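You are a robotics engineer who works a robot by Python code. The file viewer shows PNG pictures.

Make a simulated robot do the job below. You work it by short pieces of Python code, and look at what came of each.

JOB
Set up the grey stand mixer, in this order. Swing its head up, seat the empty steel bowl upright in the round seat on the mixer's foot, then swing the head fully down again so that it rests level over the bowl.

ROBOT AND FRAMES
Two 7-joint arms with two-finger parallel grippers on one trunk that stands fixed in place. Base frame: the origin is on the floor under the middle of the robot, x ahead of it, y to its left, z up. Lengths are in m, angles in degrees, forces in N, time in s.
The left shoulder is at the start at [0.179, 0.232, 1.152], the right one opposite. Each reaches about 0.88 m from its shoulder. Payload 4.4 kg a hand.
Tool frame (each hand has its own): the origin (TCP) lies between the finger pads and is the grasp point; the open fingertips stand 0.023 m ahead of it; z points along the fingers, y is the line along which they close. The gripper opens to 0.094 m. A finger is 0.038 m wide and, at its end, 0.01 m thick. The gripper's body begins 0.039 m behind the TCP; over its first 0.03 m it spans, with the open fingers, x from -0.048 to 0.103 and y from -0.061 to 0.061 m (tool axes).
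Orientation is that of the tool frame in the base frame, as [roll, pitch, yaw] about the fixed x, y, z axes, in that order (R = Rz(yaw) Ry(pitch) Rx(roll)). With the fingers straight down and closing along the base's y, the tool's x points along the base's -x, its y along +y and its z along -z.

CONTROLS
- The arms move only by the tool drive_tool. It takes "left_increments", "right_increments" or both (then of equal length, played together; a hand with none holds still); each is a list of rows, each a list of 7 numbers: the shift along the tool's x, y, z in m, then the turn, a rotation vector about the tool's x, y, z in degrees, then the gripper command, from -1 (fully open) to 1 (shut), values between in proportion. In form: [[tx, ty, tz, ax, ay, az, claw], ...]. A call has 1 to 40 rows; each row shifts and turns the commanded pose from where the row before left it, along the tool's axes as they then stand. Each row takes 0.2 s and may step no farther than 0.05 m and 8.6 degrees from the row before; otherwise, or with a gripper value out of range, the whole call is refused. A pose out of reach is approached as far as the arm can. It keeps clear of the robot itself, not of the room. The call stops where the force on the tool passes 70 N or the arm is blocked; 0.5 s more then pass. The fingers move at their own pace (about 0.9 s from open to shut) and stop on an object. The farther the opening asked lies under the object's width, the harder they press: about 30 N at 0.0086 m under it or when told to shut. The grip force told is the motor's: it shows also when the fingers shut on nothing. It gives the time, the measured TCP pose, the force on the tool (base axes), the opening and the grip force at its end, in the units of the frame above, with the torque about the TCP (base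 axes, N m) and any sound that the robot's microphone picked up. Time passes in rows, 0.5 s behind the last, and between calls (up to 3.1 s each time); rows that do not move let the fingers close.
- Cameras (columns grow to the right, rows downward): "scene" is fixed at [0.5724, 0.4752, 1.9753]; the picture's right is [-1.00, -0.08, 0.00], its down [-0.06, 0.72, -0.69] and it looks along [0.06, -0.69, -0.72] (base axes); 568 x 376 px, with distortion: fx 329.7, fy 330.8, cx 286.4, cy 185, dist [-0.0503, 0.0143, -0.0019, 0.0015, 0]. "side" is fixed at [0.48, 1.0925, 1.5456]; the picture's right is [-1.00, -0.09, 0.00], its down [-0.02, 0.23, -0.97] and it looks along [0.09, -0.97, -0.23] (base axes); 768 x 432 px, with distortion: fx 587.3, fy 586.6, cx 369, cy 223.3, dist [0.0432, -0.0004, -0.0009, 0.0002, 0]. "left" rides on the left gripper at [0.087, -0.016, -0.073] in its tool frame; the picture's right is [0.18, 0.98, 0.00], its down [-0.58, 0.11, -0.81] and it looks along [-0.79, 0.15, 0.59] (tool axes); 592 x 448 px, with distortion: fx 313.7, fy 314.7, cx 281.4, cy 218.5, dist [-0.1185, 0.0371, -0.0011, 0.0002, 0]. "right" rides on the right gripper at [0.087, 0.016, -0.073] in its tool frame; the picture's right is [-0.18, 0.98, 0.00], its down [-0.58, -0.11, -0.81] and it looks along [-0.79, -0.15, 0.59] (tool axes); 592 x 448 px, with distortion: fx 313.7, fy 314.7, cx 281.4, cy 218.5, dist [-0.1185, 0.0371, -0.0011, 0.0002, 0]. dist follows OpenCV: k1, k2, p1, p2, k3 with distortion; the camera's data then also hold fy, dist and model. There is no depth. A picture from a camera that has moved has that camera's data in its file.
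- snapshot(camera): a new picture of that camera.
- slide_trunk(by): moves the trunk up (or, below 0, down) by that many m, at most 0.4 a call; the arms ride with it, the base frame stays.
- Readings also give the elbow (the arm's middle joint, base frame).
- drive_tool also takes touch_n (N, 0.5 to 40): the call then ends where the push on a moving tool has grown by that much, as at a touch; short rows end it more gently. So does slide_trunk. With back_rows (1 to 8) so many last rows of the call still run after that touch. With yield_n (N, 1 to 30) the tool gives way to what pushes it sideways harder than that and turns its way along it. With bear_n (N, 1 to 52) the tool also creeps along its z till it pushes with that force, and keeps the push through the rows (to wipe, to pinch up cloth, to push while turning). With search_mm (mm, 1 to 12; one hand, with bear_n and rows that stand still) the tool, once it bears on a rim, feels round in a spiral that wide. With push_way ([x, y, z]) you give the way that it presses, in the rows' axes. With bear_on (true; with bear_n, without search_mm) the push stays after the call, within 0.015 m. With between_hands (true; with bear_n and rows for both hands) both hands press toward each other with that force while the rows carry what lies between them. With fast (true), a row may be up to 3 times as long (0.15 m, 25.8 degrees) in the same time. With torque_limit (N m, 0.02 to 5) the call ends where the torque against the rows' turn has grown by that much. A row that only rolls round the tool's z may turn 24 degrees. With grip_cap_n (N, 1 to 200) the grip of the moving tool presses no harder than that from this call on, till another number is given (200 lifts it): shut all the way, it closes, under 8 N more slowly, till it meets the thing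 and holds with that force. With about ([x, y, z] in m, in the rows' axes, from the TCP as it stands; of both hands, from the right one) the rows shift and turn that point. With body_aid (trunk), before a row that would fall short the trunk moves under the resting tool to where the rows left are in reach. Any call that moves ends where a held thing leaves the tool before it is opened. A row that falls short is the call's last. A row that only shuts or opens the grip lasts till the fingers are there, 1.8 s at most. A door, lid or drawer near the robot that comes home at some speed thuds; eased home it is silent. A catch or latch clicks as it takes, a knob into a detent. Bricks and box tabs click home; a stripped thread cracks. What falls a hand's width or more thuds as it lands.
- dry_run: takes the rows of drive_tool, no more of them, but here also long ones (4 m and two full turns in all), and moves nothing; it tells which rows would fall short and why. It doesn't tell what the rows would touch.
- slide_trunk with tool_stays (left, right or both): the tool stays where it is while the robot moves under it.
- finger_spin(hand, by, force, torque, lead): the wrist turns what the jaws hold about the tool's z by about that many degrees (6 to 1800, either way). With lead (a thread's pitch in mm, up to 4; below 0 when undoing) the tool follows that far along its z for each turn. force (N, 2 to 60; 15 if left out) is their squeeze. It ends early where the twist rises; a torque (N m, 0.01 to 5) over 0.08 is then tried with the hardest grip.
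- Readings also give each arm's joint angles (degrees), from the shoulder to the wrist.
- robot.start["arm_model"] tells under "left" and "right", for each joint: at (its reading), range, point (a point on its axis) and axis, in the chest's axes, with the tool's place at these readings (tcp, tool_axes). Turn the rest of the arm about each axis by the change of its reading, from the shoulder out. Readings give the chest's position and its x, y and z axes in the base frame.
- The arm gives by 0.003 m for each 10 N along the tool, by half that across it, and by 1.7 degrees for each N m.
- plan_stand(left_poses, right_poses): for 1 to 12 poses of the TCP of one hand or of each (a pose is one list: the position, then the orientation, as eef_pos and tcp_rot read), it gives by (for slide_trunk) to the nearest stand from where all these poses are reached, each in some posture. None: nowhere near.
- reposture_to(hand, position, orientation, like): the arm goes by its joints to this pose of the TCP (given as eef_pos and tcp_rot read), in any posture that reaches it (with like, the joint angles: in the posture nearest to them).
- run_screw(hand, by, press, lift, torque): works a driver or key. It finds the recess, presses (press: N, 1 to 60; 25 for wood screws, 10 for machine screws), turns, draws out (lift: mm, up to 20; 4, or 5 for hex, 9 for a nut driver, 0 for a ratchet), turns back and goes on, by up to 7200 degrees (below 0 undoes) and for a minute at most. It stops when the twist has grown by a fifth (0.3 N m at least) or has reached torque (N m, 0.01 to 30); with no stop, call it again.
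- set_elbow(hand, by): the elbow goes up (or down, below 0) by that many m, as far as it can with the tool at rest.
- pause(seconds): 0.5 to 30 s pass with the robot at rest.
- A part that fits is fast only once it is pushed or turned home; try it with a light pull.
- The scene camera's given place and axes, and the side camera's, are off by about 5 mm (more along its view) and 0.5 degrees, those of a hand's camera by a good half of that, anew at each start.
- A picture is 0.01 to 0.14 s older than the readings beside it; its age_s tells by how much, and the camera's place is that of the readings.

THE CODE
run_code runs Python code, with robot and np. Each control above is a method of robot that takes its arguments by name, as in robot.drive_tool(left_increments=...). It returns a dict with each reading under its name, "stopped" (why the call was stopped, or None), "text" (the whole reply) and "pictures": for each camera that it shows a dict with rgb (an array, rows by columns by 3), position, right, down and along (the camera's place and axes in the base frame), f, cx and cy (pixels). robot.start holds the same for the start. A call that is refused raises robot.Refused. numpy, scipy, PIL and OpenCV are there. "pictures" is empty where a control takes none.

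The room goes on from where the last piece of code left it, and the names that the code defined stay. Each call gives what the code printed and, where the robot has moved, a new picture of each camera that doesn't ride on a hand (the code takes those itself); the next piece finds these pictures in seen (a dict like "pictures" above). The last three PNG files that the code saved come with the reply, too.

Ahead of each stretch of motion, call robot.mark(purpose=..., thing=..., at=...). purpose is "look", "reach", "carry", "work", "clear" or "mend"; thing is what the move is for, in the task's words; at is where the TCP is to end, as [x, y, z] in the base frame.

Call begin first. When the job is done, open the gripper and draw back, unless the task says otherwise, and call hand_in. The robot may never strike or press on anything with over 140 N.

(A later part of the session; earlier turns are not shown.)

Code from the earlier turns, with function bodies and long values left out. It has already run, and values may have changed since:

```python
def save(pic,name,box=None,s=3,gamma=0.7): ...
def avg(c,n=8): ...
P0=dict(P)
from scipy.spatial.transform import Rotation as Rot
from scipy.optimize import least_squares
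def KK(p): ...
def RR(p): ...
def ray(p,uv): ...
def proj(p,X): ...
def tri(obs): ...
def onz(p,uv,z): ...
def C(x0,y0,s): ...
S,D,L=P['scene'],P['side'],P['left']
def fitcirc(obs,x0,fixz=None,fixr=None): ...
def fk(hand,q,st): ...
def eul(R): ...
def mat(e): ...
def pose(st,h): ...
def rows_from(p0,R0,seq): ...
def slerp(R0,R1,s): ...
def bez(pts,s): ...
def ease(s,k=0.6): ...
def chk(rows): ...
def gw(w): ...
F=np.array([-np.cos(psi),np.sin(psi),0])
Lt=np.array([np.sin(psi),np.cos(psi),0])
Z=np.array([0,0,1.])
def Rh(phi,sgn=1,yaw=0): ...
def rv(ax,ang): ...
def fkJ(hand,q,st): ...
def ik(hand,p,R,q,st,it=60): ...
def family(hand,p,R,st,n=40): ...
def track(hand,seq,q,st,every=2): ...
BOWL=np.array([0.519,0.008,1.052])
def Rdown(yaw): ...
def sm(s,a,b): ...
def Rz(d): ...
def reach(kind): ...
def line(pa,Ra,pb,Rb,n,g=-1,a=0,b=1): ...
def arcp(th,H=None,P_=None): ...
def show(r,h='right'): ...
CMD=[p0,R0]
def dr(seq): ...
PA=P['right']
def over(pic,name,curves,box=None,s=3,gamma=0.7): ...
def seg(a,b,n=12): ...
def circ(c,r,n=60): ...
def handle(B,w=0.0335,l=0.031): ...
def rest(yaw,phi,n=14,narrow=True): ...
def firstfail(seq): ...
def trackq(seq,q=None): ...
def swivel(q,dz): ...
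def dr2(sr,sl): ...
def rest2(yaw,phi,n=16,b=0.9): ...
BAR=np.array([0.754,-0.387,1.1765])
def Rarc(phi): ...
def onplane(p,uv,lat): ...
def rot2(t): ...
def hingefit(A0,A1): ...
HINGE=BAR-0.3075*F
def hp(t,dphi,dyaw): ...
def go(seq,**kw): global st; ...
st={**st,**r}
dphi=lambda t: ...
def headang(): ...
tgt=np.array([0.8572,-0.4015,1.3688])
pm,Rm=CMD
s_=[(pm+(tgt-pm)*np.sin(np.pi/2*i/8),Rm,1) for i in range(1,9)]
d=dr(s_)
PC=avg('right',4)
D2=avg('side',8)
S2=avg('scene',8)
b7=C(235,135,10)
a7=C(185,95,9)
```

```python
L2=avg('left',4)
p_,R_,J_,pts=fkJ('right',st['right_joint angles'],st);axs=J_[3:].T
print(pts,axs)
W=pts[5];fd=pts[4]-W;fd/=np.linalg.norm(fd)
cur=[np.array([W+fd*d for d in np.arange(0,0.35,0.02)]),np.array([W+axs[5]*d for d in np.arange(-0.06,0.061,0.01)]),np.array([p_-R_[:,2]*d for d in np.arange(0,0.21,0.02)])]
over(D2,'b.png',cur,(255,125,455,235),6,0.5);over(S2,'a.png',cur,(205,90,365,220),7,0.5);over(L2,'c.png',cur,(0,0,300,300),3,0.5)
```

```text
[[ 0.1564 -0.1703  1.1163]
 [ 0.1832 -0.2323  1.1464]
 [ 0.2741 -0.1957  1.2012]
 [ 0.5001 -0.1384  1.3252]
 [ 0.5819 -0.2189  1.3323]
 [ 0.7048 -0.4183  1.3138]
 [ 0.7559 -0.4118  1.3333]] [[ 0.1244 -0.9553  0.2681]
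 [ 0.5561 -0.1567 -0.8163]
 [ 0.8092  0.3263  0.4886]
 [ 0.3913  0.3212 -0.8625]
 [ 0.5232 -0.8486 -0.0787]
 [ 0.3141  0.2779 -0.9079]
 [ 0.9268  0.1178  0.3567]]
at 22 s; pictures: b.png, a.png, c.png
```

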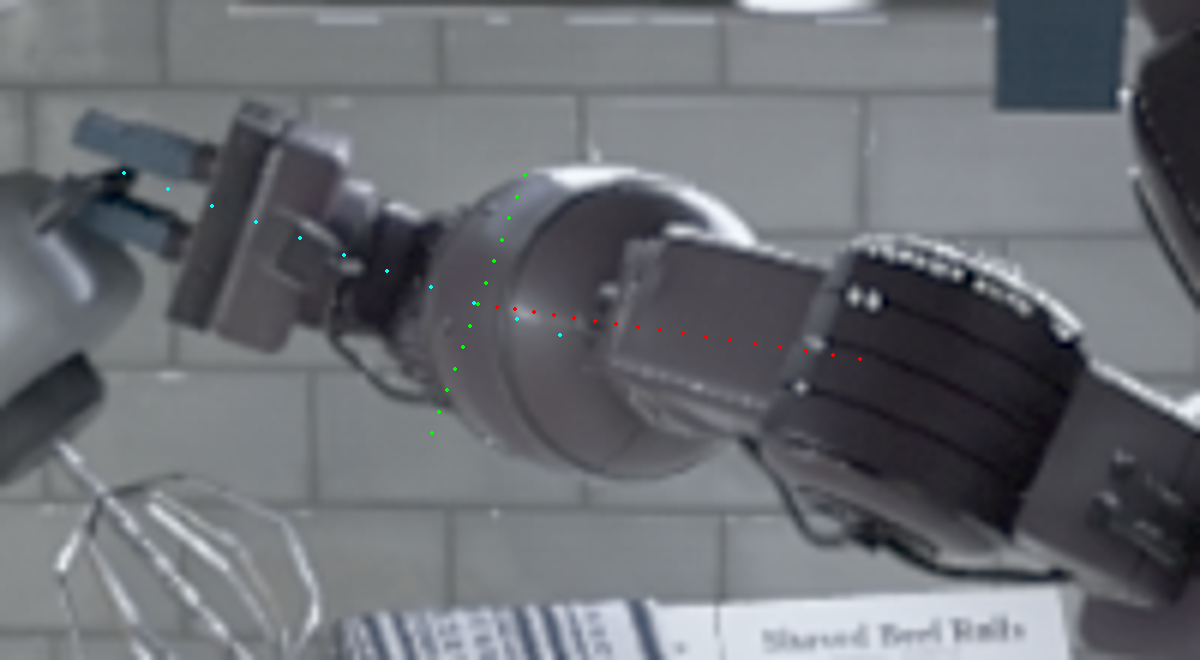

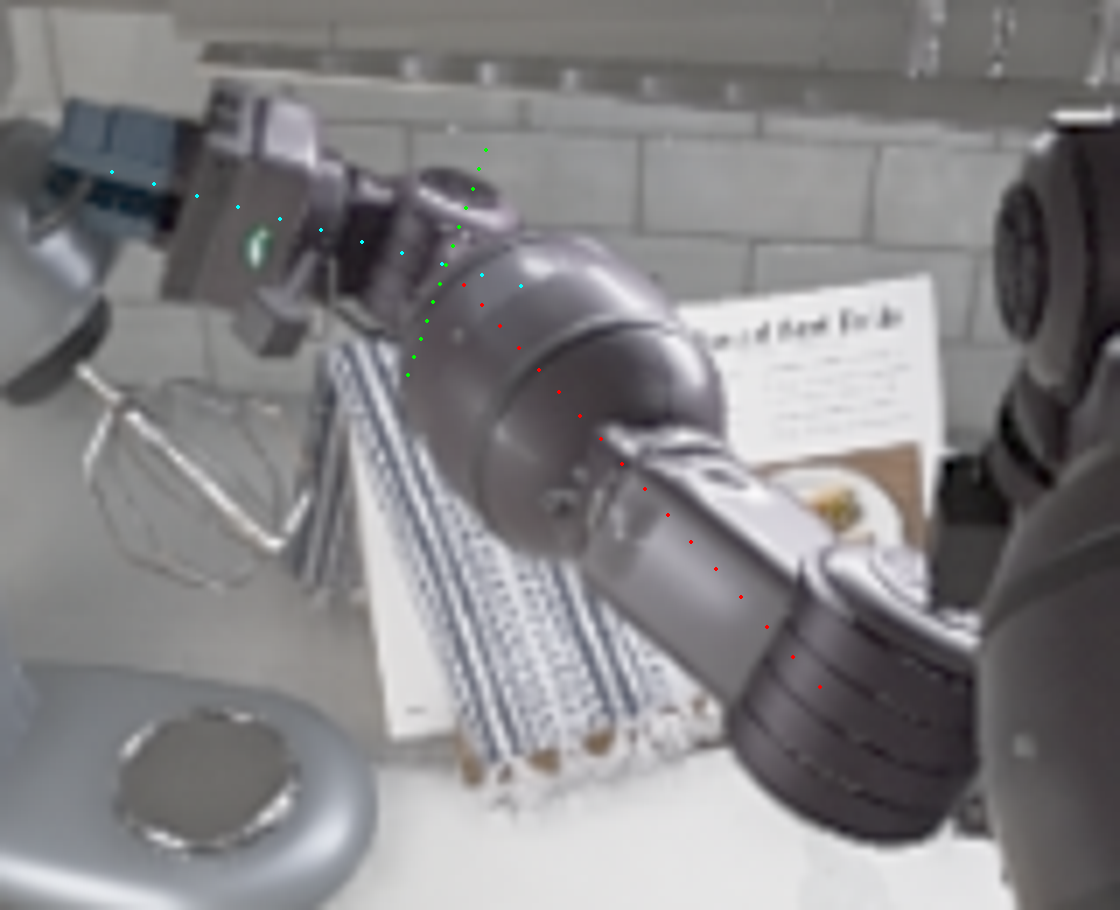

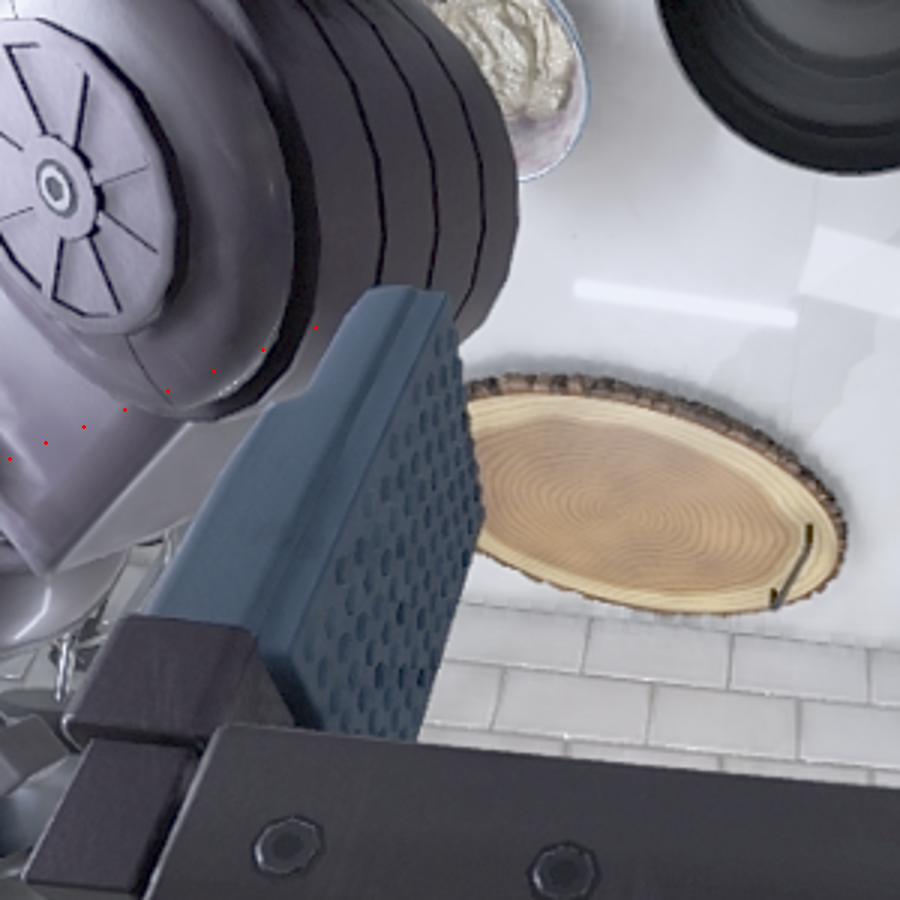

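```python
from scipy.spatial import ConvexHull,cKDTree
SEAT=np.array([0.858,-0.402,0.944]);TH=np.radians(42)
HG=SEAT-0.204*F;HG[2]=1.131
hf=F*np.cos(TH)+Z*np.sin(TH);hu=-F*np.sin(TH)+Z*np.cos(TH)
wt=SEAT-0.0146*F;wt[2]=1.2273
prof=np.array([[0,0],[0.012,0.041],[0.058,0.060],[0.10,0.044],[0.114,0]])
pr=np.vstack([np.linspace(prof[i],prof[i+1],10) for i in range(4)])
WH=np.array([wt-hu*ax_+r_*(np.cos(t)*hf+np.sin(t)*Lt) for ax_,r_ in pr for t in np.linspace(0,2*np.pi,48,endpoint=False)])
def sbox(X,c,R,h,r=0):
    q=np.abs((X-c)@R)-(np.array(h)-r);return np.linalg.norm(np.maximum(q,0),axis=1)+np.minimum(q.max(1),0)-r
def scap(X,a_,b_,r):
    d=b_-a_;t=np.clip((X-a_)@d/(d@d+1e-12),0,1);return np.linalg.norm(X-a_-t[:,None]*d,axis=1)-r
def scyl(X,c,ax,h,r):
    t=(X-c)@ax;rr=np.linalg.norm(X-c-t[:,None]*ax,axis=1);q=np.c_[np.abs(t)-h,rr-r];return np.linalg.norm(np.maximum(q,0),axis=1)+np.minimum(q.max(1),0)
def boxpts(c,R,h,r,n=3000):
    rs=np.random.RandomState(1);h=np.array(h);X=rs.uniform(-1,1,(n,3));k=rs.randint(0,3,n);X[np.arange(n),k]=np.sign(X[np.arange(n),k]);X*=h
    I=np.clip(X,-(h-r),h-r);d=X-I;X=I+r*d/np.linalg.norm(d,axis=1)[:,None];return c+X@R.T
RH=np.c_[hf,Lt,hu]
HEAD=np.r_[boxpts(HG+0.135*hf+0.042*hu,RH,[0.142,0.058,0.042],0.018),boxpts(HG+0.184*hf+0.043*hu+0.068*Lt,RH,[0.017,0.012,0.017],0.008,300)]
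BOOK=np.array([np.array([0.80,-0.575,1.13])*(1-u)*v+np.array([0.44,-0.68,1.13])*u*v+np.array([0.757,-0.4545,0.934])*(1-u)*(1-v)+np.array([0.42,-0.56,0.934])*u*(1-v) for u in np.linspace(0,1,25) for v in np.linspace(0,1,15)])
VASE=np.r_[circ([.432,-.479,1.045],.02,10),circ([.432,-.479,1.0],.045,15)]
CAB=np.array([[x,y,1.437] for x in np.arange(.12,1.1,.02) for y in np.arange(-.7,.3,.02) if y<-.375 or x>.87]+[[x,-.345,z] for x in (.42,.5) for z in (1.47,1.5,1.55)]+[[.83,y,1.475] for y in (.01,.08)])
def armd(q,X,w=0.003):
    p,R,J,pts=fkJ('right',q,st);axs=J[3:].T;W=pts[5];fd=pts[4]-W;fd/=np.linalg.norm(fd);z=R[:,2]
    d={'body':sbox(X,p-0.0625*z,R,[0.031,max(0.043,w/2+0.014),0.0235],0.004),'cam':sbox(X,p+R@[0.075,0.016,-0.08],R,[0.033,0.02,0.022],0.004),
       'fing':sbox(X,p-0.008*z,R,[0.019,w/2+0.013,0.031]),'neck':scyl(X,p-0.11*z,z,0.03,0.032),'wrist':scyl(X,W,axs[5],0.042,0.031),
       'bulge':scap(X,W+0.075*fd,W+0.125*fd,0.064),'fore':scap(X,W+0.15*fd,pts[3],0.05),'elbow':scap(X,pts[3],pts[3],0.072),'upper':scap(X,pts[2],pts[3],0.06)}
    k=min(d,key=lambda k:d[k].min());return round(float(d[k].min()),3),k
def fam(p,R,n=25):
    rs=np.random.RandomState(0);out=[]
    for _ in range(n):
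        q,ok,pts=ik('right',p,R,rs.uniform([70,0,-147,20,-164,-115,-172],[170,90,147,120,164,-20,172]),st,40)
        if ok and q[5]<0 and q[0]>40 and all(abs(q[2]-o[2])>22 for o in out): out.append(q)
    return sorted(out,key=lambda q:q[2])
RIMZ=1.092
def grip_pose(cen,rimz,ang,beta,gam,depth,sgn=1):
    # ang: world direction of the grip from the bowl's centre; beta: hand leans toward tool +x; gam: hand leans outward
    e=np.array([np.cos(np.radians(ang)),np.sin(np.radians(ang)),0]);y=sgn*e;R=np.c_[np.cross(y,-Z),y,-Z]
    R=Rot.from_rotvec(np.cross(Z,e)*np.radians(gam)).as_matrix()@R@Rot.from_euler('y',-beta,degrees=True).as_matrix()
    p=np.array([cen[0],cen[1],rimz-depth])+0.0905*e;return p,R
for al,sg in [(90,1),(105,1),(-90,-1),(-105,-1)]:
  for beta in [0,15]:
    for gam in [0,6]:
      p,R=grip_pose(SEAT,RIMZ+0.01,172.4-al,beta,gam,0.03 if beta==0 else 0.023,sg)
      print('al',al,'beta',beta,'gam',gam,(p-0.162*R[:,2]).round(3))
      for q in fam(p,R,14): print('    ',q.round(0),'whisk',armd(q,WH),'head',armd(q,HEAD),'book',armd(q,np.r_[BOOK,VASE]))
```

```text
107, 'upper')
     [ 105.   44.  -37.   42.   56. -112.   20.] whisk (-0.029, 'bulge') head (0.034, 'wrist') book (0.1, 'upper')
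     [ 110.   14.   60.   42.  -55. -112.  -16.] whisk (0.006, 'body') head (0.04, 'wrist') book (0.19, 'fing')
     [ 121.   11.   91.   42.  -86. -100.  -20.] whisk (0.006, 'body') head (0.042, 'wrist') book (0.19, 'fing')
al 90 beta 15 gam 0 [ 0.828 -0.307  1.235]
     [ 138.   57. -128.   61.  125.  -63.   27.] whisk (-0.003, 'body') head (0.048, 'wrist') book (0.181, 'upper')
     [ 127.   61. -104.   61.  107.  -72.   31.] whisk (-0.009, 'bulge') head (0.047, 'wrist') book (0.142, 'upper')
     [113.  61. -74.  61.  88. -84.  33.] whisk (-0.018, 'bulge') head (0.047, 'wrist') book (0.091, 'elbow')
     [  92.   40.  -10.   60.   36. -110.   19.] whisk (-0.019, 'bulge') head (0.049, 'wrist') book (0.055, 'elbow')
     [ 102.   11.   48.   60.  -35. -111.  -16.] whisk (-0.003, 'body') head (0.065, 'wrist') book (0.181, 'upper')
     [115.   4.  78.  61. -65. -98. -27.] whisk (-0.003, 'body') head (0.068, 'wrist') book (0.19, 'body')
al 90 beta 15 gam 6 [ 0.831 -0.291  1.235]
     [ 139.   55. -128.   60.  120.  -65.   29.] whisk (0.002, 'body') head (0.056, 'wrist') book (0.185, 'upper')
     [113.  59. -74.  61.  83. -88.  33.] whisk (-0.011, 'bulge') head (0.056, 'wrist') book (0.094, 'elbow')
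     [  94.   42.  -16.   60.   35. -111.   19.] whisk (-0.011, 'bulge') head (0.055, 'wrist') book (0.057, 'elbow')
     [ 100.   12.   42.   60.  -35. -111.  -16.] whisk (0.002, 'body') head (0.066, 'wrist') book (0.176, 'upper')
     [114.   3.  75.  61. -68. -96. -27.] whisk (0.002, 'body') head (0.073, 'wrist') book (0.193, 'fing')
al 105 beta 0 gam 0 [ 0.893 -0.318  1.234]
     [ 126.   43. -120.   24.  133.  -89.   25.] whisk (-0.027, 'bulge') head (0.011, 'wrist') book (0.167, 'upper')
     [118.  44. -83.  24.  99. -96.  28.] whisk (-0.037, 'bulge') head (0.01, 'wrist') book (0.147, 'upper')
     [ 113.   42.  -53.   24.   72. -102.   28.] whisk (-0.041, 'bulge') head (0.01, 'wrist') book (0.138, 'upper')
     [ 110.   39.  -30.   24.   50. -106.   25.] whisk (-0.04, 'bulge') head (0.011, 'wrist') book (0.137, 'upper')
     [ 114.   23.   61.   24.  -48. -107.    7.] whisk (-0.019, 'bulge') head (0.019, 'wrist') book (0.181, 'upper')
     [ 118.   21.   83.   24.  -71. -102.    4.] whisk (-0.014, 'bulge') head (0.02, 'wrist') book (0.193, 'upper')
al 105 beta 0 gam 6 [ 0.899 -0.303  1.233]
     [ 124.   38. -121.   15.  129.  -94.   22.] whisk (-0.015, 'bulge') head (0.018, 'wrist') book (0.174, 'upper')
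     [ 114.   36.  -40.   15.   51. -105.   23.] whisk (-0.023, 'bulge') head (0.018, 'wrist') book (0.16, 'upper')
     [ 116.   25.   57.   15.  -49. -105.   10.] whisk (-0.009, 'bulge') head (0.018, 'wrist') book (0.179, 'upper')
     [ 119.   24.   81.   15.  -73. -102.    9.] whisk (-0.005, 'bulge') head (0.019, 'wrist') book (0.185, 'upper')
al 105 beta 15 gam 0 [ 0.854 -0.302  1.235]
     [ 135.   52. -127.   50.  125.  -67.   38.] whisk (-0.008, 'bulge') head (0.036, 'wrist') book (0.179, 'upper')
     [114.  56. -74.  51.  84. -86.  43.] whisk (-0.028, 'bulge') head (0.036, 'wrist') book (0.104, 'upper')
     [  97.   39.  -14.   50.   32. -107.   30.] whisk (-0.025, 'bulge') head (0.036, 'wrist') book (0.084, 'elbow')
     [ 104.   15.   46.   50.  -36. -106.    2.] whisk (0.001, 'body') head (0.047, 'wrist') book (0.178, 'upper')
     [116.   8.  78.  51. -67. -94.  -8.] whisk (0.001, 'body') head (0.053, 'wrist') book (0.199, 'body')
al 105 beta 15 gam 6 [ 0.86  -0.287  1.235]
     [ 135.   50. -127.   48.  121.  -71.   38.] whisk (-0.0, 'bulge') head (0.045, 'wrist') book (0.182, 'upper')
     [115.  53. -75.  48.  81. -90.  42.] whisk (-0.02, 'bulge') head (0.046, 'wrist') book (0.113, 'upper')
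     [ 100.   41.  -23.   48.   36. -107.   31.] whisk (-0.018, 'bulge') head (0.044, 'wrist') book (0.092, 'upper')
     [ 104.   15.   43.   48.  -39. -106.    2.] whisk (0.006, 'body') head (0.049, 'wrist') book (0.177, 'upper')
     [115.   8.  75.  48. -71. -94.  -7.] whisk (0.006, 'body') head (0.053, 'wrist') book (0.201, 'fing')
al -90 beta 0 gam 0 [ 0.846 -0.492  1.234]
     [ 122.   59. -111.   28.  122.  -90.   -1.] whisk (-0.01, 'bulge') head (0.03, 'wrist') book (0.035, 'body')
     [112.  60. -72.  28.  90. -98.   1.] whisk (-0.012, 'bulge') head (0.031, 'wrist') book (0.035, 'body')
     [ 103.   53.  -23.   27.   46. -109.   -3.] whisk (-0.021, 'bulge') head (0.029, 'wrist') book (0.035, 'body')
     [ 108.   36.   57.   28.  -42. -109.  -23.] whisk (-0.044, 'bulge') head (0.023, 'wrist') book (0.035, 'body')
     [ 115.   34.   86.   28.  -75. -102.  -28.] whisk (-0.047, 'bulge') head (0.023, 'wrist') book (0.035, 'body')
al -90 beta 0 gam 6 [ 0.844 -0.508  1.233]
     [ 121.   58. -116.   23.  133.  -91.   -5.] whisk (-0.002, 'bulge') head (0.034, 'wrist') book (0.03, 'body')
     [112.  59. -72.  23.  95. -99.  -2.] whisk (-0.003, 'bulge') head (0.034, 'wrist') book (0.03, 'body')
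     [ 104.   52.  -20.   22.   47. -108.   -5.] whisk (-0.011, 'bulge') head (0.034, 'wrist') book (0.03, 'body')
     [ 110.   38.   64.   23.  -44. -108.  -23.] whisk (-0.031, 'bulge') head (0.034, 'wrist') book (0.03, 'body')
     [ 116.   37.   90.   23.  -73. -103.  -26.] whisk (-0.032, 'bulge') head (0.034, 'wrist') book (0.03, 'body')
al -90 beta 15 gam 0 [ 0.804 -0.486  1.235]
     [ 134.   69. -129.   52.  128.  -66.    7.] whisk (-0.003, 'body') head (0.06, 'wrist') book (0.032, 'body')
     [ 122.   73. -100.   52.  109.  -74.   11.] whisk (-0.003, 'body') head (0.063, 'wrist') book (0.032, 'body')
     [109.  72. -73.  52.  92. -82.  13.] whisk (-0.003, 'body') head (0.064, 'wrist') book (0.032, 'body')
     [  89.   49.    5.   51.   28. -109.   -2.] whisk (-0.003, 'body') head (0.056, 'wrist') book (0.007, 'elbow')
     [  98.   30.   48.   52.  -26. -109.  -26.] whisk (-0.025, 'bulge') head (0.047, 'wrist') book (0.032, 'body')
     [114.  23.  85.  52. -67. -95. -40.] whisk (-0.031, 'bulge') head (0.046, 'wrist') book (0.032, 'body')
al -90 beta 15 gam 6 [ 0.802 -0.502  1.235]
     [ 132.   70. -125.   50.  133.  -66.    4.] whisk (0.002, 'body') head (0.06, 'wrist') book (0.027, 'body')
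     [108.  73. -73.  51.  98. -81.  11.] whisk (0.002, 'body') head (0.064, 'wrist') book (0.027, 'body')
     [  89.   49.    7.   50.   32. -109.   -1.] whisk (0.002, 'body') head (0.058, 'wrist') book (0.007, 'elbow')
     [ 100.   31.   52.   50.  -24. -110.  -25.] whisk (-0.016, 'bulge') head (0.055, 'wrist') book (0.027, 'body')
     [115.  25.  88.  51. -65. -97. -39.] whisk (-0.023, 'bulge') head (0.056, 'wrist') book (0.027, 'body')
al -105 beta 0 gam 0 [ 0.87  -0.492  1.234]
al -105 beta 0 gam 6 [ 0.872 -0.509  1.233]
al -105 beta 15 gam 0 [ 0.828 -0.497  1.235]
     [ 128.   64. -124.   39.  134.  -70.  -15.] whisk (0.001, 'body') head (0.041, 'wrist') book (0.046, 'body')
     [114.  66. -82.  39. 102. -81.  -9.] whisk (0.001, 'body') head (0.044, 'wrist') book (0.046, 'body')
     [  96.   48.    4.   38.   28. -103.  -20.] whisk (-0.012, 'bulge') head (0.039, 'wrist') book (0.04, 'elbow')
     [ 101.   36.   43.   39.  -16. -105.  -35.] whisk (-0.029, 'bulge') head (0.036, 'wrist') book (0.046, 'body')
     [115.  29.  87.  39. -66. -94. -48.] whisk (-0.038, 'bulge') head (0.036, 'wrist') book (0.046, 'body')
al -105 beta 15 gam 6 [ 0.83  -0.513  1.235]
     [ 125.   63. -121.   33.  139.  -74.  -18.] whisk (0.006, 'body') head (0.044, 'wrist') book (0.041, 'body')
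     [113.  65. -82.  34. 108. -82. -13.] whisk (0.006, 'body') head (0.044, 'wrist') book (0.041, 'body')
     [  98.   49.    5.   33.   31. -103.  -20.] whisk (-0.004, 'bulge') head (0.044, 'wrist') book (0.041, 'body')
     [ 104.   38.   46.   33.  -16. -105.  -34.] whisk (-0.02, 'bulge') head (0.045, 'wrist') book (0.041, 'body')
     [116.  33.  90.  33. -64. -96. -45.] whisk (-0.027, 'bulge') head (0.046, 'wrist') book (0.041, 'body')
at 22 s; pictures: none, as the robot has not moved
```

```python
def withq3(p,R,q3,q0=[105,14,45,48,-39,-106,2]):
    def f(x):
        q=np.r_[x[:2],q3,x[2:]];pp,RR_,_,_=fkJ('right',q,st);return np.r_[pp-p,0.2*Rot.from_matrix(R@RR_.T).as_rotvec()]
    s=least_squares(f,np.delete(q0,2));return np.r_[s.x[:2],q3,s.x[2:]],s.cost<1e-8
for al in [90,100,110,120]:
  for beta,dep in [(8,.029),(15,.024),(22,.019)]:
      p,R=grip_pose(SEAT,RIMZ+0.01,172.4-al,beta,3,dep,1);o=''
      for q3 in (25,50,75):
          q,ok=withq3(p,R,q3);o+=f' | {q[[0,1,3,5]].round(0)} {armd(q,WH)} {armd(q,HEAD)[0]}'
      print(al,beta,o)
SB=np.r_[circ(BOWL,0.093,40),circ([.622,-.193,.975],.066,30)]
pc2,Rc2=CMD
pr_=pc2-0.035*Rc2[:,2]
q=trackq(line(pc2,Rc2,pr_,Rc2,3))[-1][0]
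for dz in [-.1,-.2,-.25,-.28,-.3]:
    q2=swivel(q,dz);print(dz,q2.round(0),fkJ('right',q2,st)[3][3].round(3),armd(q2,SB))
for ang in [45,90,135]:
    pp,Rp=grip_pose(BOWL,BOWL[2],ang,15,0,-0.05)
    for via in ([0.8,-0.15,1.3],[0.85,-0.15,1.2],[0.9,-0.05,1.25]):
        n=34
        s_=line(pc2,Rc2,pr_,Rc2,3,gw(0.018))+[(bez([pr_,pr_+[-0.06,0.08,-0.02],via,pp+[0.05,0,0.08],pp],i/n),slerp(Rc2,Rp,i/n),-1) for i in range(1,n+1)]
        print(ang,via,firstfail(s_))
```

```text
90 8  | [  98.   22.   52. -118.] (-0.003, 'bulge') 0.047 | [ 105.   13.   53. -112.] (0.003, 'body') 0.054 | [ 114.    7.   53. -102.] (0.003, 'body') 0.058
90 15  | [  95.   21.   60. -115.] (-0.0, 'body') 0.06 | [ 103.   10.   60. -109.] (-0.0, 'body') 0.068 | [114.   4.  61. -98.] (-0.0, 'body') 0.071
90 22  | [  92.   19.   66. -112.] (-0.003, 'body') 0.074 | [ 101.    7.   67. -105.] (-0.003, 'body') 0.082 | [113.   1.  67. -93.] (-0.003, 'body') 0.084
100 8  | [ 101.   23.   44. -114.] (-0.009, 'bulge') 0.036 | [ 107.   15.   45. -109.] (0.003, 'bulge') 0.041 | [ 115.   11.   45. -101.] (0.005, 'body') 0.044
100 15  | [  98.   21.   53. -112.] (0.001, 'body') 0.049 | [ 105.   12.   53. -106.] (0.001, 'body') 0.055 | [114.   7.  54. -96.] (0.001, 'body') 0.06
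100 22  | [  95.   20.   60. -109.] (-0.001, 'body') 0.063 | [ 103.    9.   61. -102.] (-0.001, 'body') 0.071 | [114.   3.  61. -90.] (-0.001, 'body') 0.075
110 8  | [ 106.   25.   33. -109.] (-0.016, 'bulge') 0.026 | [ 110.   20.   34. -105.] (-0.006, 'bulge') 0.029 | [116.  16.  34. -99.] (0.002, 'bulge') 0.03
110 15  | [ 101.   23.   44. -108.] (-0.004, 'bulge') 0.038 | [ 107.   15.   45. -103.] (0.005, 'body') 0.042 | [115.  10.  45. -94.] (0.005, 'body') 0.045
110 22  | [  98.   21.   53. -106.] (0.004, 'body') 0.053 | [105.  11.  53. -99.] (0.004, 'body') 0.058 | [114.   6.  53. -89.] (0.004, 'body') 0.062
120 8  | [116.  30.  10. -97.] (-0.02, 'bulge') 0.013 | [117.  28.  10. -96.] (-0.017, 'bulge') 0.013 | [119.  27.  10. -94.] (-0.014, 'bulge') 0.014
120 15  | [ 106.   25.   33. -103.] (-0.011, 'bulge') 0.027 | [110.  19.  33. -99.] (-0.001, 'bulge') 0.029 | [116.  16.  33. -93.] (0.007, 'bulge') 0.03
120 22  | [ 102.   22.   43. -102.] (0.002, 'bulge') 0.042 | [107.  15.  43. -96.] (0.008, 'body') 0.044 | [115.  10.  44. -88.] (0.008, 'body') 0.046
-0.1 [132.   5.  97.  92.   6. -75.   2.] [ 0.532 -0.116  1.226] (0.105, 'elbow')
-0.2 [115.   6.  75.  92.  17. -71.  22.] [ 0.552 -0.148  1.128] (0.029, 'elbow')
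-0.25 [106.  10.  63.  91.  22. -67.  33.] [ 0.555 -0.185  1.077] (0.03, 'elbow')
-0.28 [100.  14.  54.  91.  26. -64.  41.] [ 0.552 -0.219  1.047] (0.0, 'elbow')
-0.3 [ 95.  18.  47.  91.  29. -61.  48.] [ 0.547 -0.25   1.027] (-0.013, 'elbow')
45 [0.8, -0.15, 1.3] (8, "the arm would meet the robot's body")
45 [0.85, -0.15, 1.2] (9, "the arm would meet the robot's body")
45 [0.9, -0.05, 1.25] (8, "the arm would meet the robot's body")
90 [0.8, -0.15, 1.3] (10, "the arm would meet the robot's body")
90 [0.85, -0.15, 1.2] (11, "the arm would meet the robot's body")
90 [0.9, -0.05, 1.25] (10, "the arm would meet the robot's body")
135 [0.8, -0.15, 1.3] (8, "the arm would meet the robot's body")
135 [0.85, -0.15, 1.2] (9, "the arm would meet the robot's body")
135 [0.9, -0.05, 1.25] (8, "the arm would meet the robot's body")
at 22 s; pictures: scene, side
```

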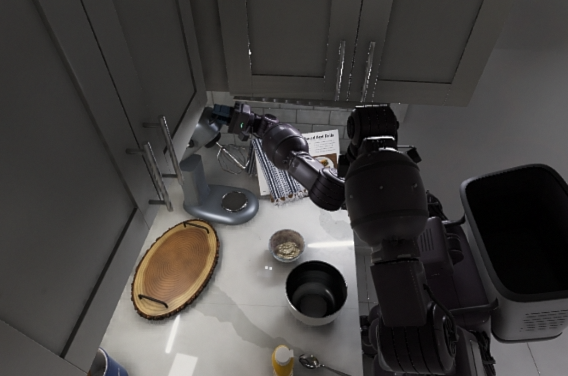

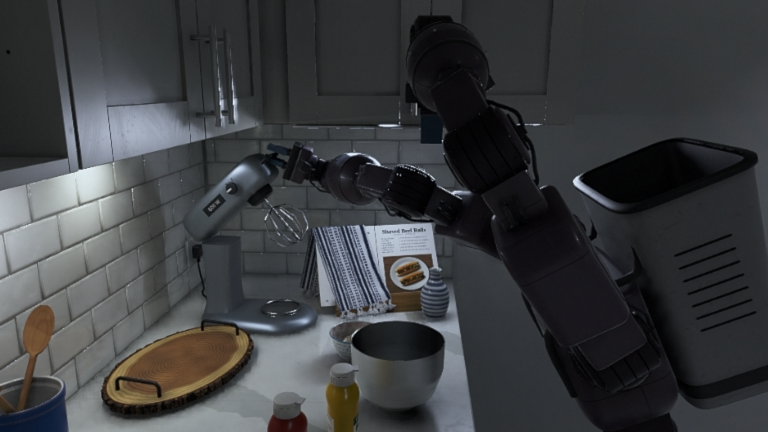

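```python
BETA,DEP=15,0.024
HND=np.array([arcp(42.3,HINGE,x) for x in handle(BAR)])
pL=np.array(st['left_eef_pos'])
LEFT=np.r_[boxpts(pL+[-0.025,0,0.09],np.eye(3),[0.08,0.065,0.115],0.01,200)]
OBS=np.r_[CAB[(CAB[:,1]>-.52)&(CAB[:,0]>.4)&(CAB[:,0]<.98)],HEAD[::12],WH[::15],HND,SB,LEFT,BOOK[::3],VASE,[[.601,.215,1.09],[.58,.2,1.08],[.57,.19,1.04]]]
print(len(OBS))
pr_=pc2-0.05*Rc2[:,2]
qr=trackq(line(pc2,Rc2,pr_,Rc2,4))[-1][0];print(qr)
def hop(qa,qb,n=12,pr=False):
    Q=np.linspace(qa,qb,n+1);fkk=[fkJ('right',q,st) for q in Q];Pp=np.array([f[0] for f in fkk]);cl=[armd(q,OBS,0.03) for q in Q]
    dev=scap(Pp,Pp[0],Pp[-1],0).max()
    if pr:
        for q,f,c_ in zip(Q,fkk,cl): print(q.round(0),'tcp',f[0].round(3),'elb',f[3][3].round(2),'wr',f[3][5].round(2),c_)
    return np.array([c_[0] for c_ in cl]),dev,np.linalg.norm(np.diff(Pp,axis=0),axis=1).sum(),Pp
for ang in [90,135]:
    pp,Rp=grip_pose(BOWL,BOWL[2],ang,BETA,0,-0.06)
    for q3 in [-50,-70]:
        qp,ok=withq3(pp,Rp,q3,[120,30,-70,108,100,-90,80]);c_,dev,ln,_=hop(qr,qp);print(ang,qp.round(0),ok,c_.min(),dev,ln)
hop(qr,qp,12,True);
```

```text
1287
[149.466   10.5884 119.4991  94.4783  -5.8626 -77.1436 -18.5321]
90 [ 111.   24.  -50.  111.   80. -118.  104.] True -0.049 0.40390448085053055 1.2318604407186273
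90 [129.  34. -70. 111.  94. -96. 105.] True -0.048 0.5368015429378018 1.5026894822918742
135 [ 112.   31.  -50.  125.   89. -105.   71.] True -0.056 0.440014789695137 1.318903448261808
135 [131.  42. -70. 125.  98. -82.  69.] True -0.055 0.5649558829723985 1.5772225789447123
[149.  11. 119.  94.  -6. -77. -19.] tcp [ 0.811 -0.407  1.351] elb [ 0.49 -0.12  1.33] wr [ 0.66 -0.43  1.29] (0.021, 'fing')
[148.  13. 104.  97.   3. -78. -11.] tcp [ 0.732 -0.479  1.449] elb [ 0.5  -0.14  1.33] wr [ 0.59 -0.48  1.36] (-0.018, 'fing')
[146.  16.  88. 100.  11. -78.  -4.] tcp [ 0.635 -0.505  1.545] elb [ 0.5  -0.16  1.34] wr [ 0.52 -0.49  1.43] (-0.04, 'bulge')
[145.  18.  72. 102.  20. -78.   3.] tcp [ 0.534 -0.482  1.628] elb [ 0.5  -0.18  1.34] wr [ 0.45 -0.48  1.49] (-0.055, 'bulge')
[143.  21.  56. 105.  29. -79.  11.] tcp [ 0.443 -0.416  1.688] elb [ 0.5  -0.19  1.34] wr [ 0.38 -0.44  1.54] (-0.048, 'bulge')
[142.  24.  41. 107.  38. -79.  18.] tcp [ 0.374 -0.315  1.718] elb [ 0.51 -0.2   1.34] wr [ 0.33 -0.38  1.58] (-0.029, 'bulge')
[140.  26.  25. 110.  46. -80.  25.] tcp [ 0.333 -0.196  1.711] elb [ 0.51 -0.21  1.33] wr [ 0.29 -0.3   1.59] (0.023, 'bulge')
[138.  29.   9. 113.  55. -80.  33.] tcp [ 0.322 -0.077  1.666] elb [ 0.51 -0.22  1.33] wr [ 0.28 -0.21  1.59] (0.013, 'fing')
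[137.  31.  -7. 115.  64. -80.  40.] tcp [0.337 0.025 1.586] elb [ 0.52 -0.23  1.32] wr [ 0.29 -0.13  1.56] (-0.011, 'fing')
[135.  34. -23. 118.  72. -81.  47.] tcp [0.369 0.096 1.479] elb [ 0.52 -0.24  1.31] wr [ 0.31 -0.05  1.51] (-0.038, 'bulge')
[134.  37. -38. 120.  81. -81.  55.] tcp [0.407 0.128 1.356] elb [ 0.53 -0.26  1.3 ] wr [0.35 0.   1.44] (-0.03, 'bulge')
[132.  39. -54. 123.  90. -82.  62.] tcp [0.439 0.118 1.229] elb [ 0.53 -0.27  1.29] wr [0.39 0.04 1.36] (0.032, 'bulge')
[131.  42. -70. 125.  98. -82.  69.] tcp [0.455 0.072 1.112] elb [ 0.53 -0.29  1.27] wr [0.43 0.04 1.27] (0.034, 'fing')
at 22 s; pictures: none, as the robot has not moved
```

```python
import time
def rep(T,every=3,obs=None,w=0.03):
    obs=OBS if obs is None else obs
    for i,(q,pts,ok) in enumerate(T):
        if i%every==every-1 or i==len(T)-1 or not ok: print(i+1,ok,q.round(0),'tcp',fkJ('right',q,st)[0].round(2),'elb',pts[3].round(2),'wr',pts[5].round(2),armd(q,obs,w))
def wpath(pa,Ra,pb,Rb,ctrl,n,g=lambda s:-1,rs=lambda s:s,k=0.5):
    wa=pa-0.162*Ra[:,2];wb=pb-0.162*Rb[:,2];out=[]
    for i in range(1,n+1):
        s=ease(i/n,k);R=slerp(Ra,Rb,rs(s));out.append((bez([wa,*ctrl,wb],s)+0.162*R[:,2],R,g(s)))
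    return out
for dz in [-0.18,-0.24]:
  q2=swivel(qr,dz);print(dz,q2.round(0),armd(q2,OBS))
  for ang in [60,90]:
    pp,Rp=grip_pose(BOWL,BOWL[2],ang,BETA,0,-0.06)
    s_=wpath(pr_,Rc2,pp,Rp,[[0.70,-0.28,1.33],[0.70,-0.02,1.33]],24)
    print(ang);rep(trackq(s_,q2),2)
```

```text
] wr [ 0.68 -0.21  1.32] (-0.004, 'upper')
12 True [116. -22.  61.  97. -33. -90.  22.] tcp [ 0.81 -0.12  1.24] elb [0.47 0.01 1.09] wr [ 0.67 -0.15  1.32] (-0.016, 'upper')
14 True [ 107.  -23.   45.   97.  -36. -101.   29.] tcp [ 0.78 -0.06  1.21] elb [0.46 0.01 1.05] wr [ 0.66 -0.09  1.31] (-0.054, 'upper')
16 True [ 101.  -23.   30.   97.  -37. -112.   35.] tcp [ 0.74 -0.01  1.18] elb [0.45 0.01 1.02] wr [ 0.64 -0.03  1.31] (-0.036, 'upper')
17 False [  99.  -23.   27.   94.  -37. -115.   36.] tcp [0.74 0.01 1.17] elb [0.45 0.01 1.01] wr [ 0.64 -0.01  1.3 ] (-0.03, 'upper')
18 False [  99.  -23.   26.   88.  -37. -115.   38.] tcp [0.74 0.03 1.15] elb [0.45 0.01 1.01] wr [0.66 0.02 1.29] (-0.03, 'upper')
19 False [ 100.  -23.   25.   83.  -38. -115.   40.] tcp [0.75 0.05 1.13] elb [0.45 0.01 1.01] wr [0.67 0.05 1.27] (-0.032, 'upper')
20 False [ 101.  -23.   25.   77.  -38. -115.   42.] tcp [0.75 0.07 1.12] elb [0.45 0.01 1.02] wr [0.69 0.07 1.26] (-0.037, 'upper')
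21 False [ 103.  -23.   25.   70.  -38. -115.   44.] tcp [0.76 0.09 1.11] elb [0.45 0.01 1.03] wr [0.7  0.1  1.26] (-0.046, 'upper')
22 False [ 106.  -23.   26.   63.  -38. -115.   46.] tcp [0.76 0.12 1.1 ] elb [0.45 0.02 1.05] wr [0.71 0.13 1.25] (-0.054, 'upper')
23 False [ 110.  -23.   28.   55.  -37. -115.   49.] tcp [0.75 0.14 1.1 ] elb [0.45 0.02 1.07] wr [0.71 0.16 1.26] (-0.042, 'elbow')
24 False [ 115.  -23.   31.   47.  -37. -115.   53.] tcp [0.75 0.17 1.11] elb [0.45 0.03 1.1 ] wr [0.71 0.19 1.26] (-0.021, 'elbow')
90
2 True [119.   2.  79.  95.  11. -77.  16.] tcp [ 0.82 -0.37  1.35] elb [ 0.54 -0.12  1.14] wr [ 0.67 -0.4   1.3 ] (0.016, 'fing')
4 True [118.  -1.  76.  95.   6. -79.  15.] tcp [ 0.83 -0.33  1.33] elb [ 0.54 -0.1   1.13] wr [ 0.67 -0.37  1.31] (0.011, 'elbow')
6 True [117.  -5.  72.  96.   0. -83.  15.] tcp [ 0.83 -0.27  1.32] elb [ 0.53 -0.08  1.12] wr [ 0.68 -0.33  1.31] (-0.001, 'elbow')
8 True [116. -10.  67.  97.  -6. -87.  14.] tcp [ 0.83 -0.21  1.3 ] elb [ 0.51 -0.05  1.11] wr [ 0.68 -0.27  1.32] (-0.005, 'elbow')
10 True [115. -15.  62.  97. -14. -91.  13.] tcp [ 0.82 -0.15  1.27] elb [ 0.49 -0.02  1.09] wr [ 0.68 -0.21  1.32] (-0.013, 'upper')
12 True [113. -21.  57.  98. -22. -97.  11.] tcp [ 0.8  -0.09  1.25] elb [0.47 0.   1.08] wr [ 0.67 -0.15  1.32] (-0.027, 'upper')
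14 True [ 106.  -23.   43.   99.  -24. -105.   15.] tcp [ 0.76 -0.03  1.22] elb [0.46 0.01 1.04] wr [ 0.65 -0.09  1.31] (-0.058, 'upper')
16 False [  99.  -23.   28.   99.  -25. -115.   19.] tcp [0.73 0.01 1.19] elb [0.45 0.01 1.01] wr [ 0.63 -0.04  1.31] (-0.029, 'upper')
17 False [  97.  -23.   24.   95.  -24. -115.   21.] tcp [0.73 0.04 1.17] elb [0.45 0.   1.  ] wr [ 0.64 -0.    1.29] (-0.02, 'upper')
18 False [  96.  -23.   20.   90.  -24. -115.   22.] tcp [0.73 0.07 1.14] elb [0.44 0.   1.  ] wr [0.65 0.03 1.28] (-0.013, 'upper')
19 False [  95.  -23.   17.   86.  -23. -115.   24.] tcp [0.73 0.09 1.12] elb [0.44 0.   0.99] wr [0.65 0.06 1.26] (-0.008, 'elbow')
20 False [  94.  -23.   13.   82.  -22. -115.   26.] tcp [0.72 0.12 1.09] elb [0.44 0.   0.99] wr [0.66 0.09 1.24] (-0.004, 'elbow')
21 False [  93.  -23.   10.   78.  -21. -115.   28.] tcp [0.72 0.14 1.07] elb [0.44 0.   0.98] wr [0.66 0.12 1.22] (-0.004, 'fore')
22 False [  93.  -23.    7.   73.  -19. -115.   31.] tcp [0.71 0.17 1.06] elb [0.43 0.   0.98] wr [0.66 0.15 1.21] (-0.018, 'fore')
23 False [  95.  -23.    4.   68.  -17. -115.   34.] tcp [0.7  0.19 1.04] elb [0.44 0.01 0.99] wr [0.65 0.18 1.2 ] (-0.028, 'fore')
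24 False [  97.  -23.    1.   62.  -13. -115.   38.] tcp [0.69 0.22 1.04] elb [0.44 0.01 1.01] wr [0.65 0.22 1.19] (-0.032, 'fore')
-0.24 [109.   8.  68.  95.  20. -71.  29.] (0.021, 'elbow')
60
2 True [108.   6.  65.  95.  16. -73.  30.] tcp [ 0.82 -0.38  1.34] elb [ 0.55 -0.15  1.09] wr [ 0.67 -0.4   1.3 ] (0.009, 'elbow')
4 True [108.   3.  62.  95.  10. -76.  31.] tcp [ 0.83 -0.34  1.33] elb [ 0.55 -0.14  1.08] wr [ 0.67 -0.37  1.31] (-0.01, 'elbow')
6 True [107.  -0.  58.  96.   3. -80.  32.] tcp [ 0.84 -0.29  1.31] elb [ 0.54 -0.12  1.07] wr [ 0.68 -0.32  1.31] (-0.033, 'elbow')
8 True [106.  -4.  53.  96.  -5. -84.  33.] tcp [ 0.84 -0.23  1.29] elb [ 0.53 -0.09  1.06] wr [ 0.68 -0.27  1.32] (-0.058, 'elbow')
10 True [105.  -9.  47.  96. -13. -90.  34.] tcp [ 0.83 -0.17  1.27] elb [ 0.51 -0.07  1.05] wr [ 0.68 -0.21  1.32] (-0.054, 'upper')
12 True [104. -13.  42.  96. -22. -97.  35.] tcp [ 0.81 -0.12  1.24] elb [ 0.49 -0.04  1.04] wr [ 0.67 -0.15  1.32] (-0.058, 'upper')
14 True [ 103.  -18.   37.   96.  -30. -104.   35.] tcp [ 0.78 -0.06  1.21] elb [ 0.47 -0.01  1.03] wr [ 0.66 -0.09  1.31] (-0.05, 'upper')
16 True [ 101.  -23.   31.   97.  -37. -112.   35.] tcp [ 0.74 -0.01  1.18] elb [0.45 0.01 1.02] wr [ 0.64 -0.03  1.31] (-0.036, 'upper')
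17 False [  99.  -23.   27.   94.  -37. -115.   36.] tcp [0.74 0.01 1.17] elb [0.45 0.01 1.01] wr [ 0.64 -0.01  1.3 ] (-0.03, 'upper')
18 False [  99.  -23.   26.   88.  -37. -115.   38.] tcp [0.74 0.03 1.15] elb [0.45 0.01 1.01] wr [0.66 0.02 1.29] (-0.03, 'upper')
19 False [ 100.  -23.   25.   83.  -38. -115.   40.] tcp [0.75 0.05 1.13] elb [0.45 0.01 1.01] wr [0.67 0.05 1.27] (-0.032, 'upper')
20 False [ 101.  -23.   25.   77.  -38. -115.   42.] tcp [0.75 0.07 1.12] elb [0.45 0.01 1.02] wr [0.69 0.07 1.26] (-0.037, 'upper')
21 False [ 103.  -23.   25.   70.  -38. -115.   44.] tcp [0.76 0.09 1.11] elb [0.45 0.01 1.03] wr [0.7  0.1  1.26] (-0.046, 'upper')
22 False [ 106.  -23.   26.   63.  -38. -115.   46.] tcp [0.76 0.12 1.1 ] elb [0.45 0.02 1.05] wr [0.71 0.13 1.25] (-0.054, 'upper')
23 False [ 110.  -23.   28.   55.  -37. -115.   49.] tcp [0.75 0.14 1.1 ] elb [0.45 0.02 1.07] wr [0.71 0.16 1.26] (-0.042, 'elbow')
24 False [ 115.  -23.   31.   47.  -37. -115.   53.] tcp [0.75 0.17 1.11] elb [0.45 0.03 1.1 ] wr [0.71 0.19 1.26] (-0.021, 'elbow')
90
2 True [108.   6.  65.  95.  18. -74.  29.] tcp [ 0.82 -0.37  1.35] elb [ 0.55 -0.16  1.08] wr [ 0.67 -0.4   1.3 ] (0.009, 'elbow')
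4 True [107.   4.  61.  95.  14. -77.  28.] tcp [ 0.83 -0.33  1.33] elb [ 0.55 -0.14  1.08] wr [ 0.67 -0.37  1.31] (-0.009, 'elbow')
6 True [106.   0.  56.  96.   9. -82.  28.] tcp [ 0.83 -0.27  1.32] elb [ 0.54 -0.12  1.07] wr [ 0.68 -0.33  1.31] (-0.031, 'elbow')
8 True [105.  -3.  51.  96.   3. -87.  27.] tcp [ 0.83 -0.21  1.3 ] elb [ 0.53 -0.1   1.06] wr [ 0.68 -0.27  1.32] (-0.056, 'elbow')
10 True [104.  -7.  45.  97.  -3. -93.  26.] tcp [ 0.82 -0.15  1.27] elb [ 0.52 -0.08  1.04] wr [ 0.68 -0.21  1.32] (-0.06, 'elbow')
12 True [ 102.  -12.   38.   98.   -9. -100.   25.] tcp [ 0.8  -0.09  1.25] elb [ 0.5  -0.05  1.03] wr [ 0.67 -0.15  1.32] (-0.047, 'upper')
14 True [ 100.  -16.   31.   99.  -15. -108.   24.] tcp [ 0.76 -0.03  1.22] elb [ 0.48 -0.03  1.02] wr [ 0.65 -0.09  1.31] (-0.037, 'upper')
16 False [  99.  -23.   28.   99.  -25. -115.   19.] tcp [0.73 0.01 1.19] elb [0.45 0.01 1.01] wr [ 0.63 -0.04  1.31] (-0.029, 'upper')
17 False [  97.  -23.   24.   95.  -24. -115.   21.] tcp [0.73 0.04 1.17] elb [0.45 0.   1.  ] wr [ 0.64 -0.    1.29] (-0.02, 'upper')
18 False [  96.  -23.   20.   90.  -24. -115.   22.] tcp [0.73 0.07 1.14] elb [0.44 0.   1.  ] wr [0.65 0.03 1.28] (-0.013, 'upper')
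19 False [  95.  -23.   17.   86.  -23. -115.   24.] tcp [0.73 0.09 1.12] elb [0.44 0.   0.99] wr [0.65 0.06 1.26] (-0.008, 'elbow')
20 False [  94.  -23.   13.   82.  -22. -115.   26.] tcp [0.72 0.12 1.09] elb [0.44 0.   0.99] wr [0.66 0.09 1.24] (-0.004, 'elbow')
21 False [  93.  -23.   10.   78.  -21. -115.   28.] tcp [0.72 0.14 1.07] elb [0.44 0.   0.98] wr [0.66 0.12 1.22] (-0.004, 'fore')
22 False [  93.  -23.    7.   73.  -19. -115.   31.] tcp [0.71 0.17 1.06] elb [0.43 0.   0.98] wr [0.66 0.15 1.21] (-0.018, 'fore')
23 False [  95.  -23.    4.   68.  -17. -115.   34.] tcp [0.7  0.19 1.04] elb [0.44 0.01 0.99] wr [0.65 0.18 1.2 ] (-0.028, 'fore')
24 False [  97.  -23.    1.   62.  -13. -115.   38.] tcp [0.69 0.22 1.04] elb [0.44 0.01 1.01] wr [0.65 0.22 1.19] (-0.032, 'fore')
at 22 s; pictures: none, as the robot has not moved
```

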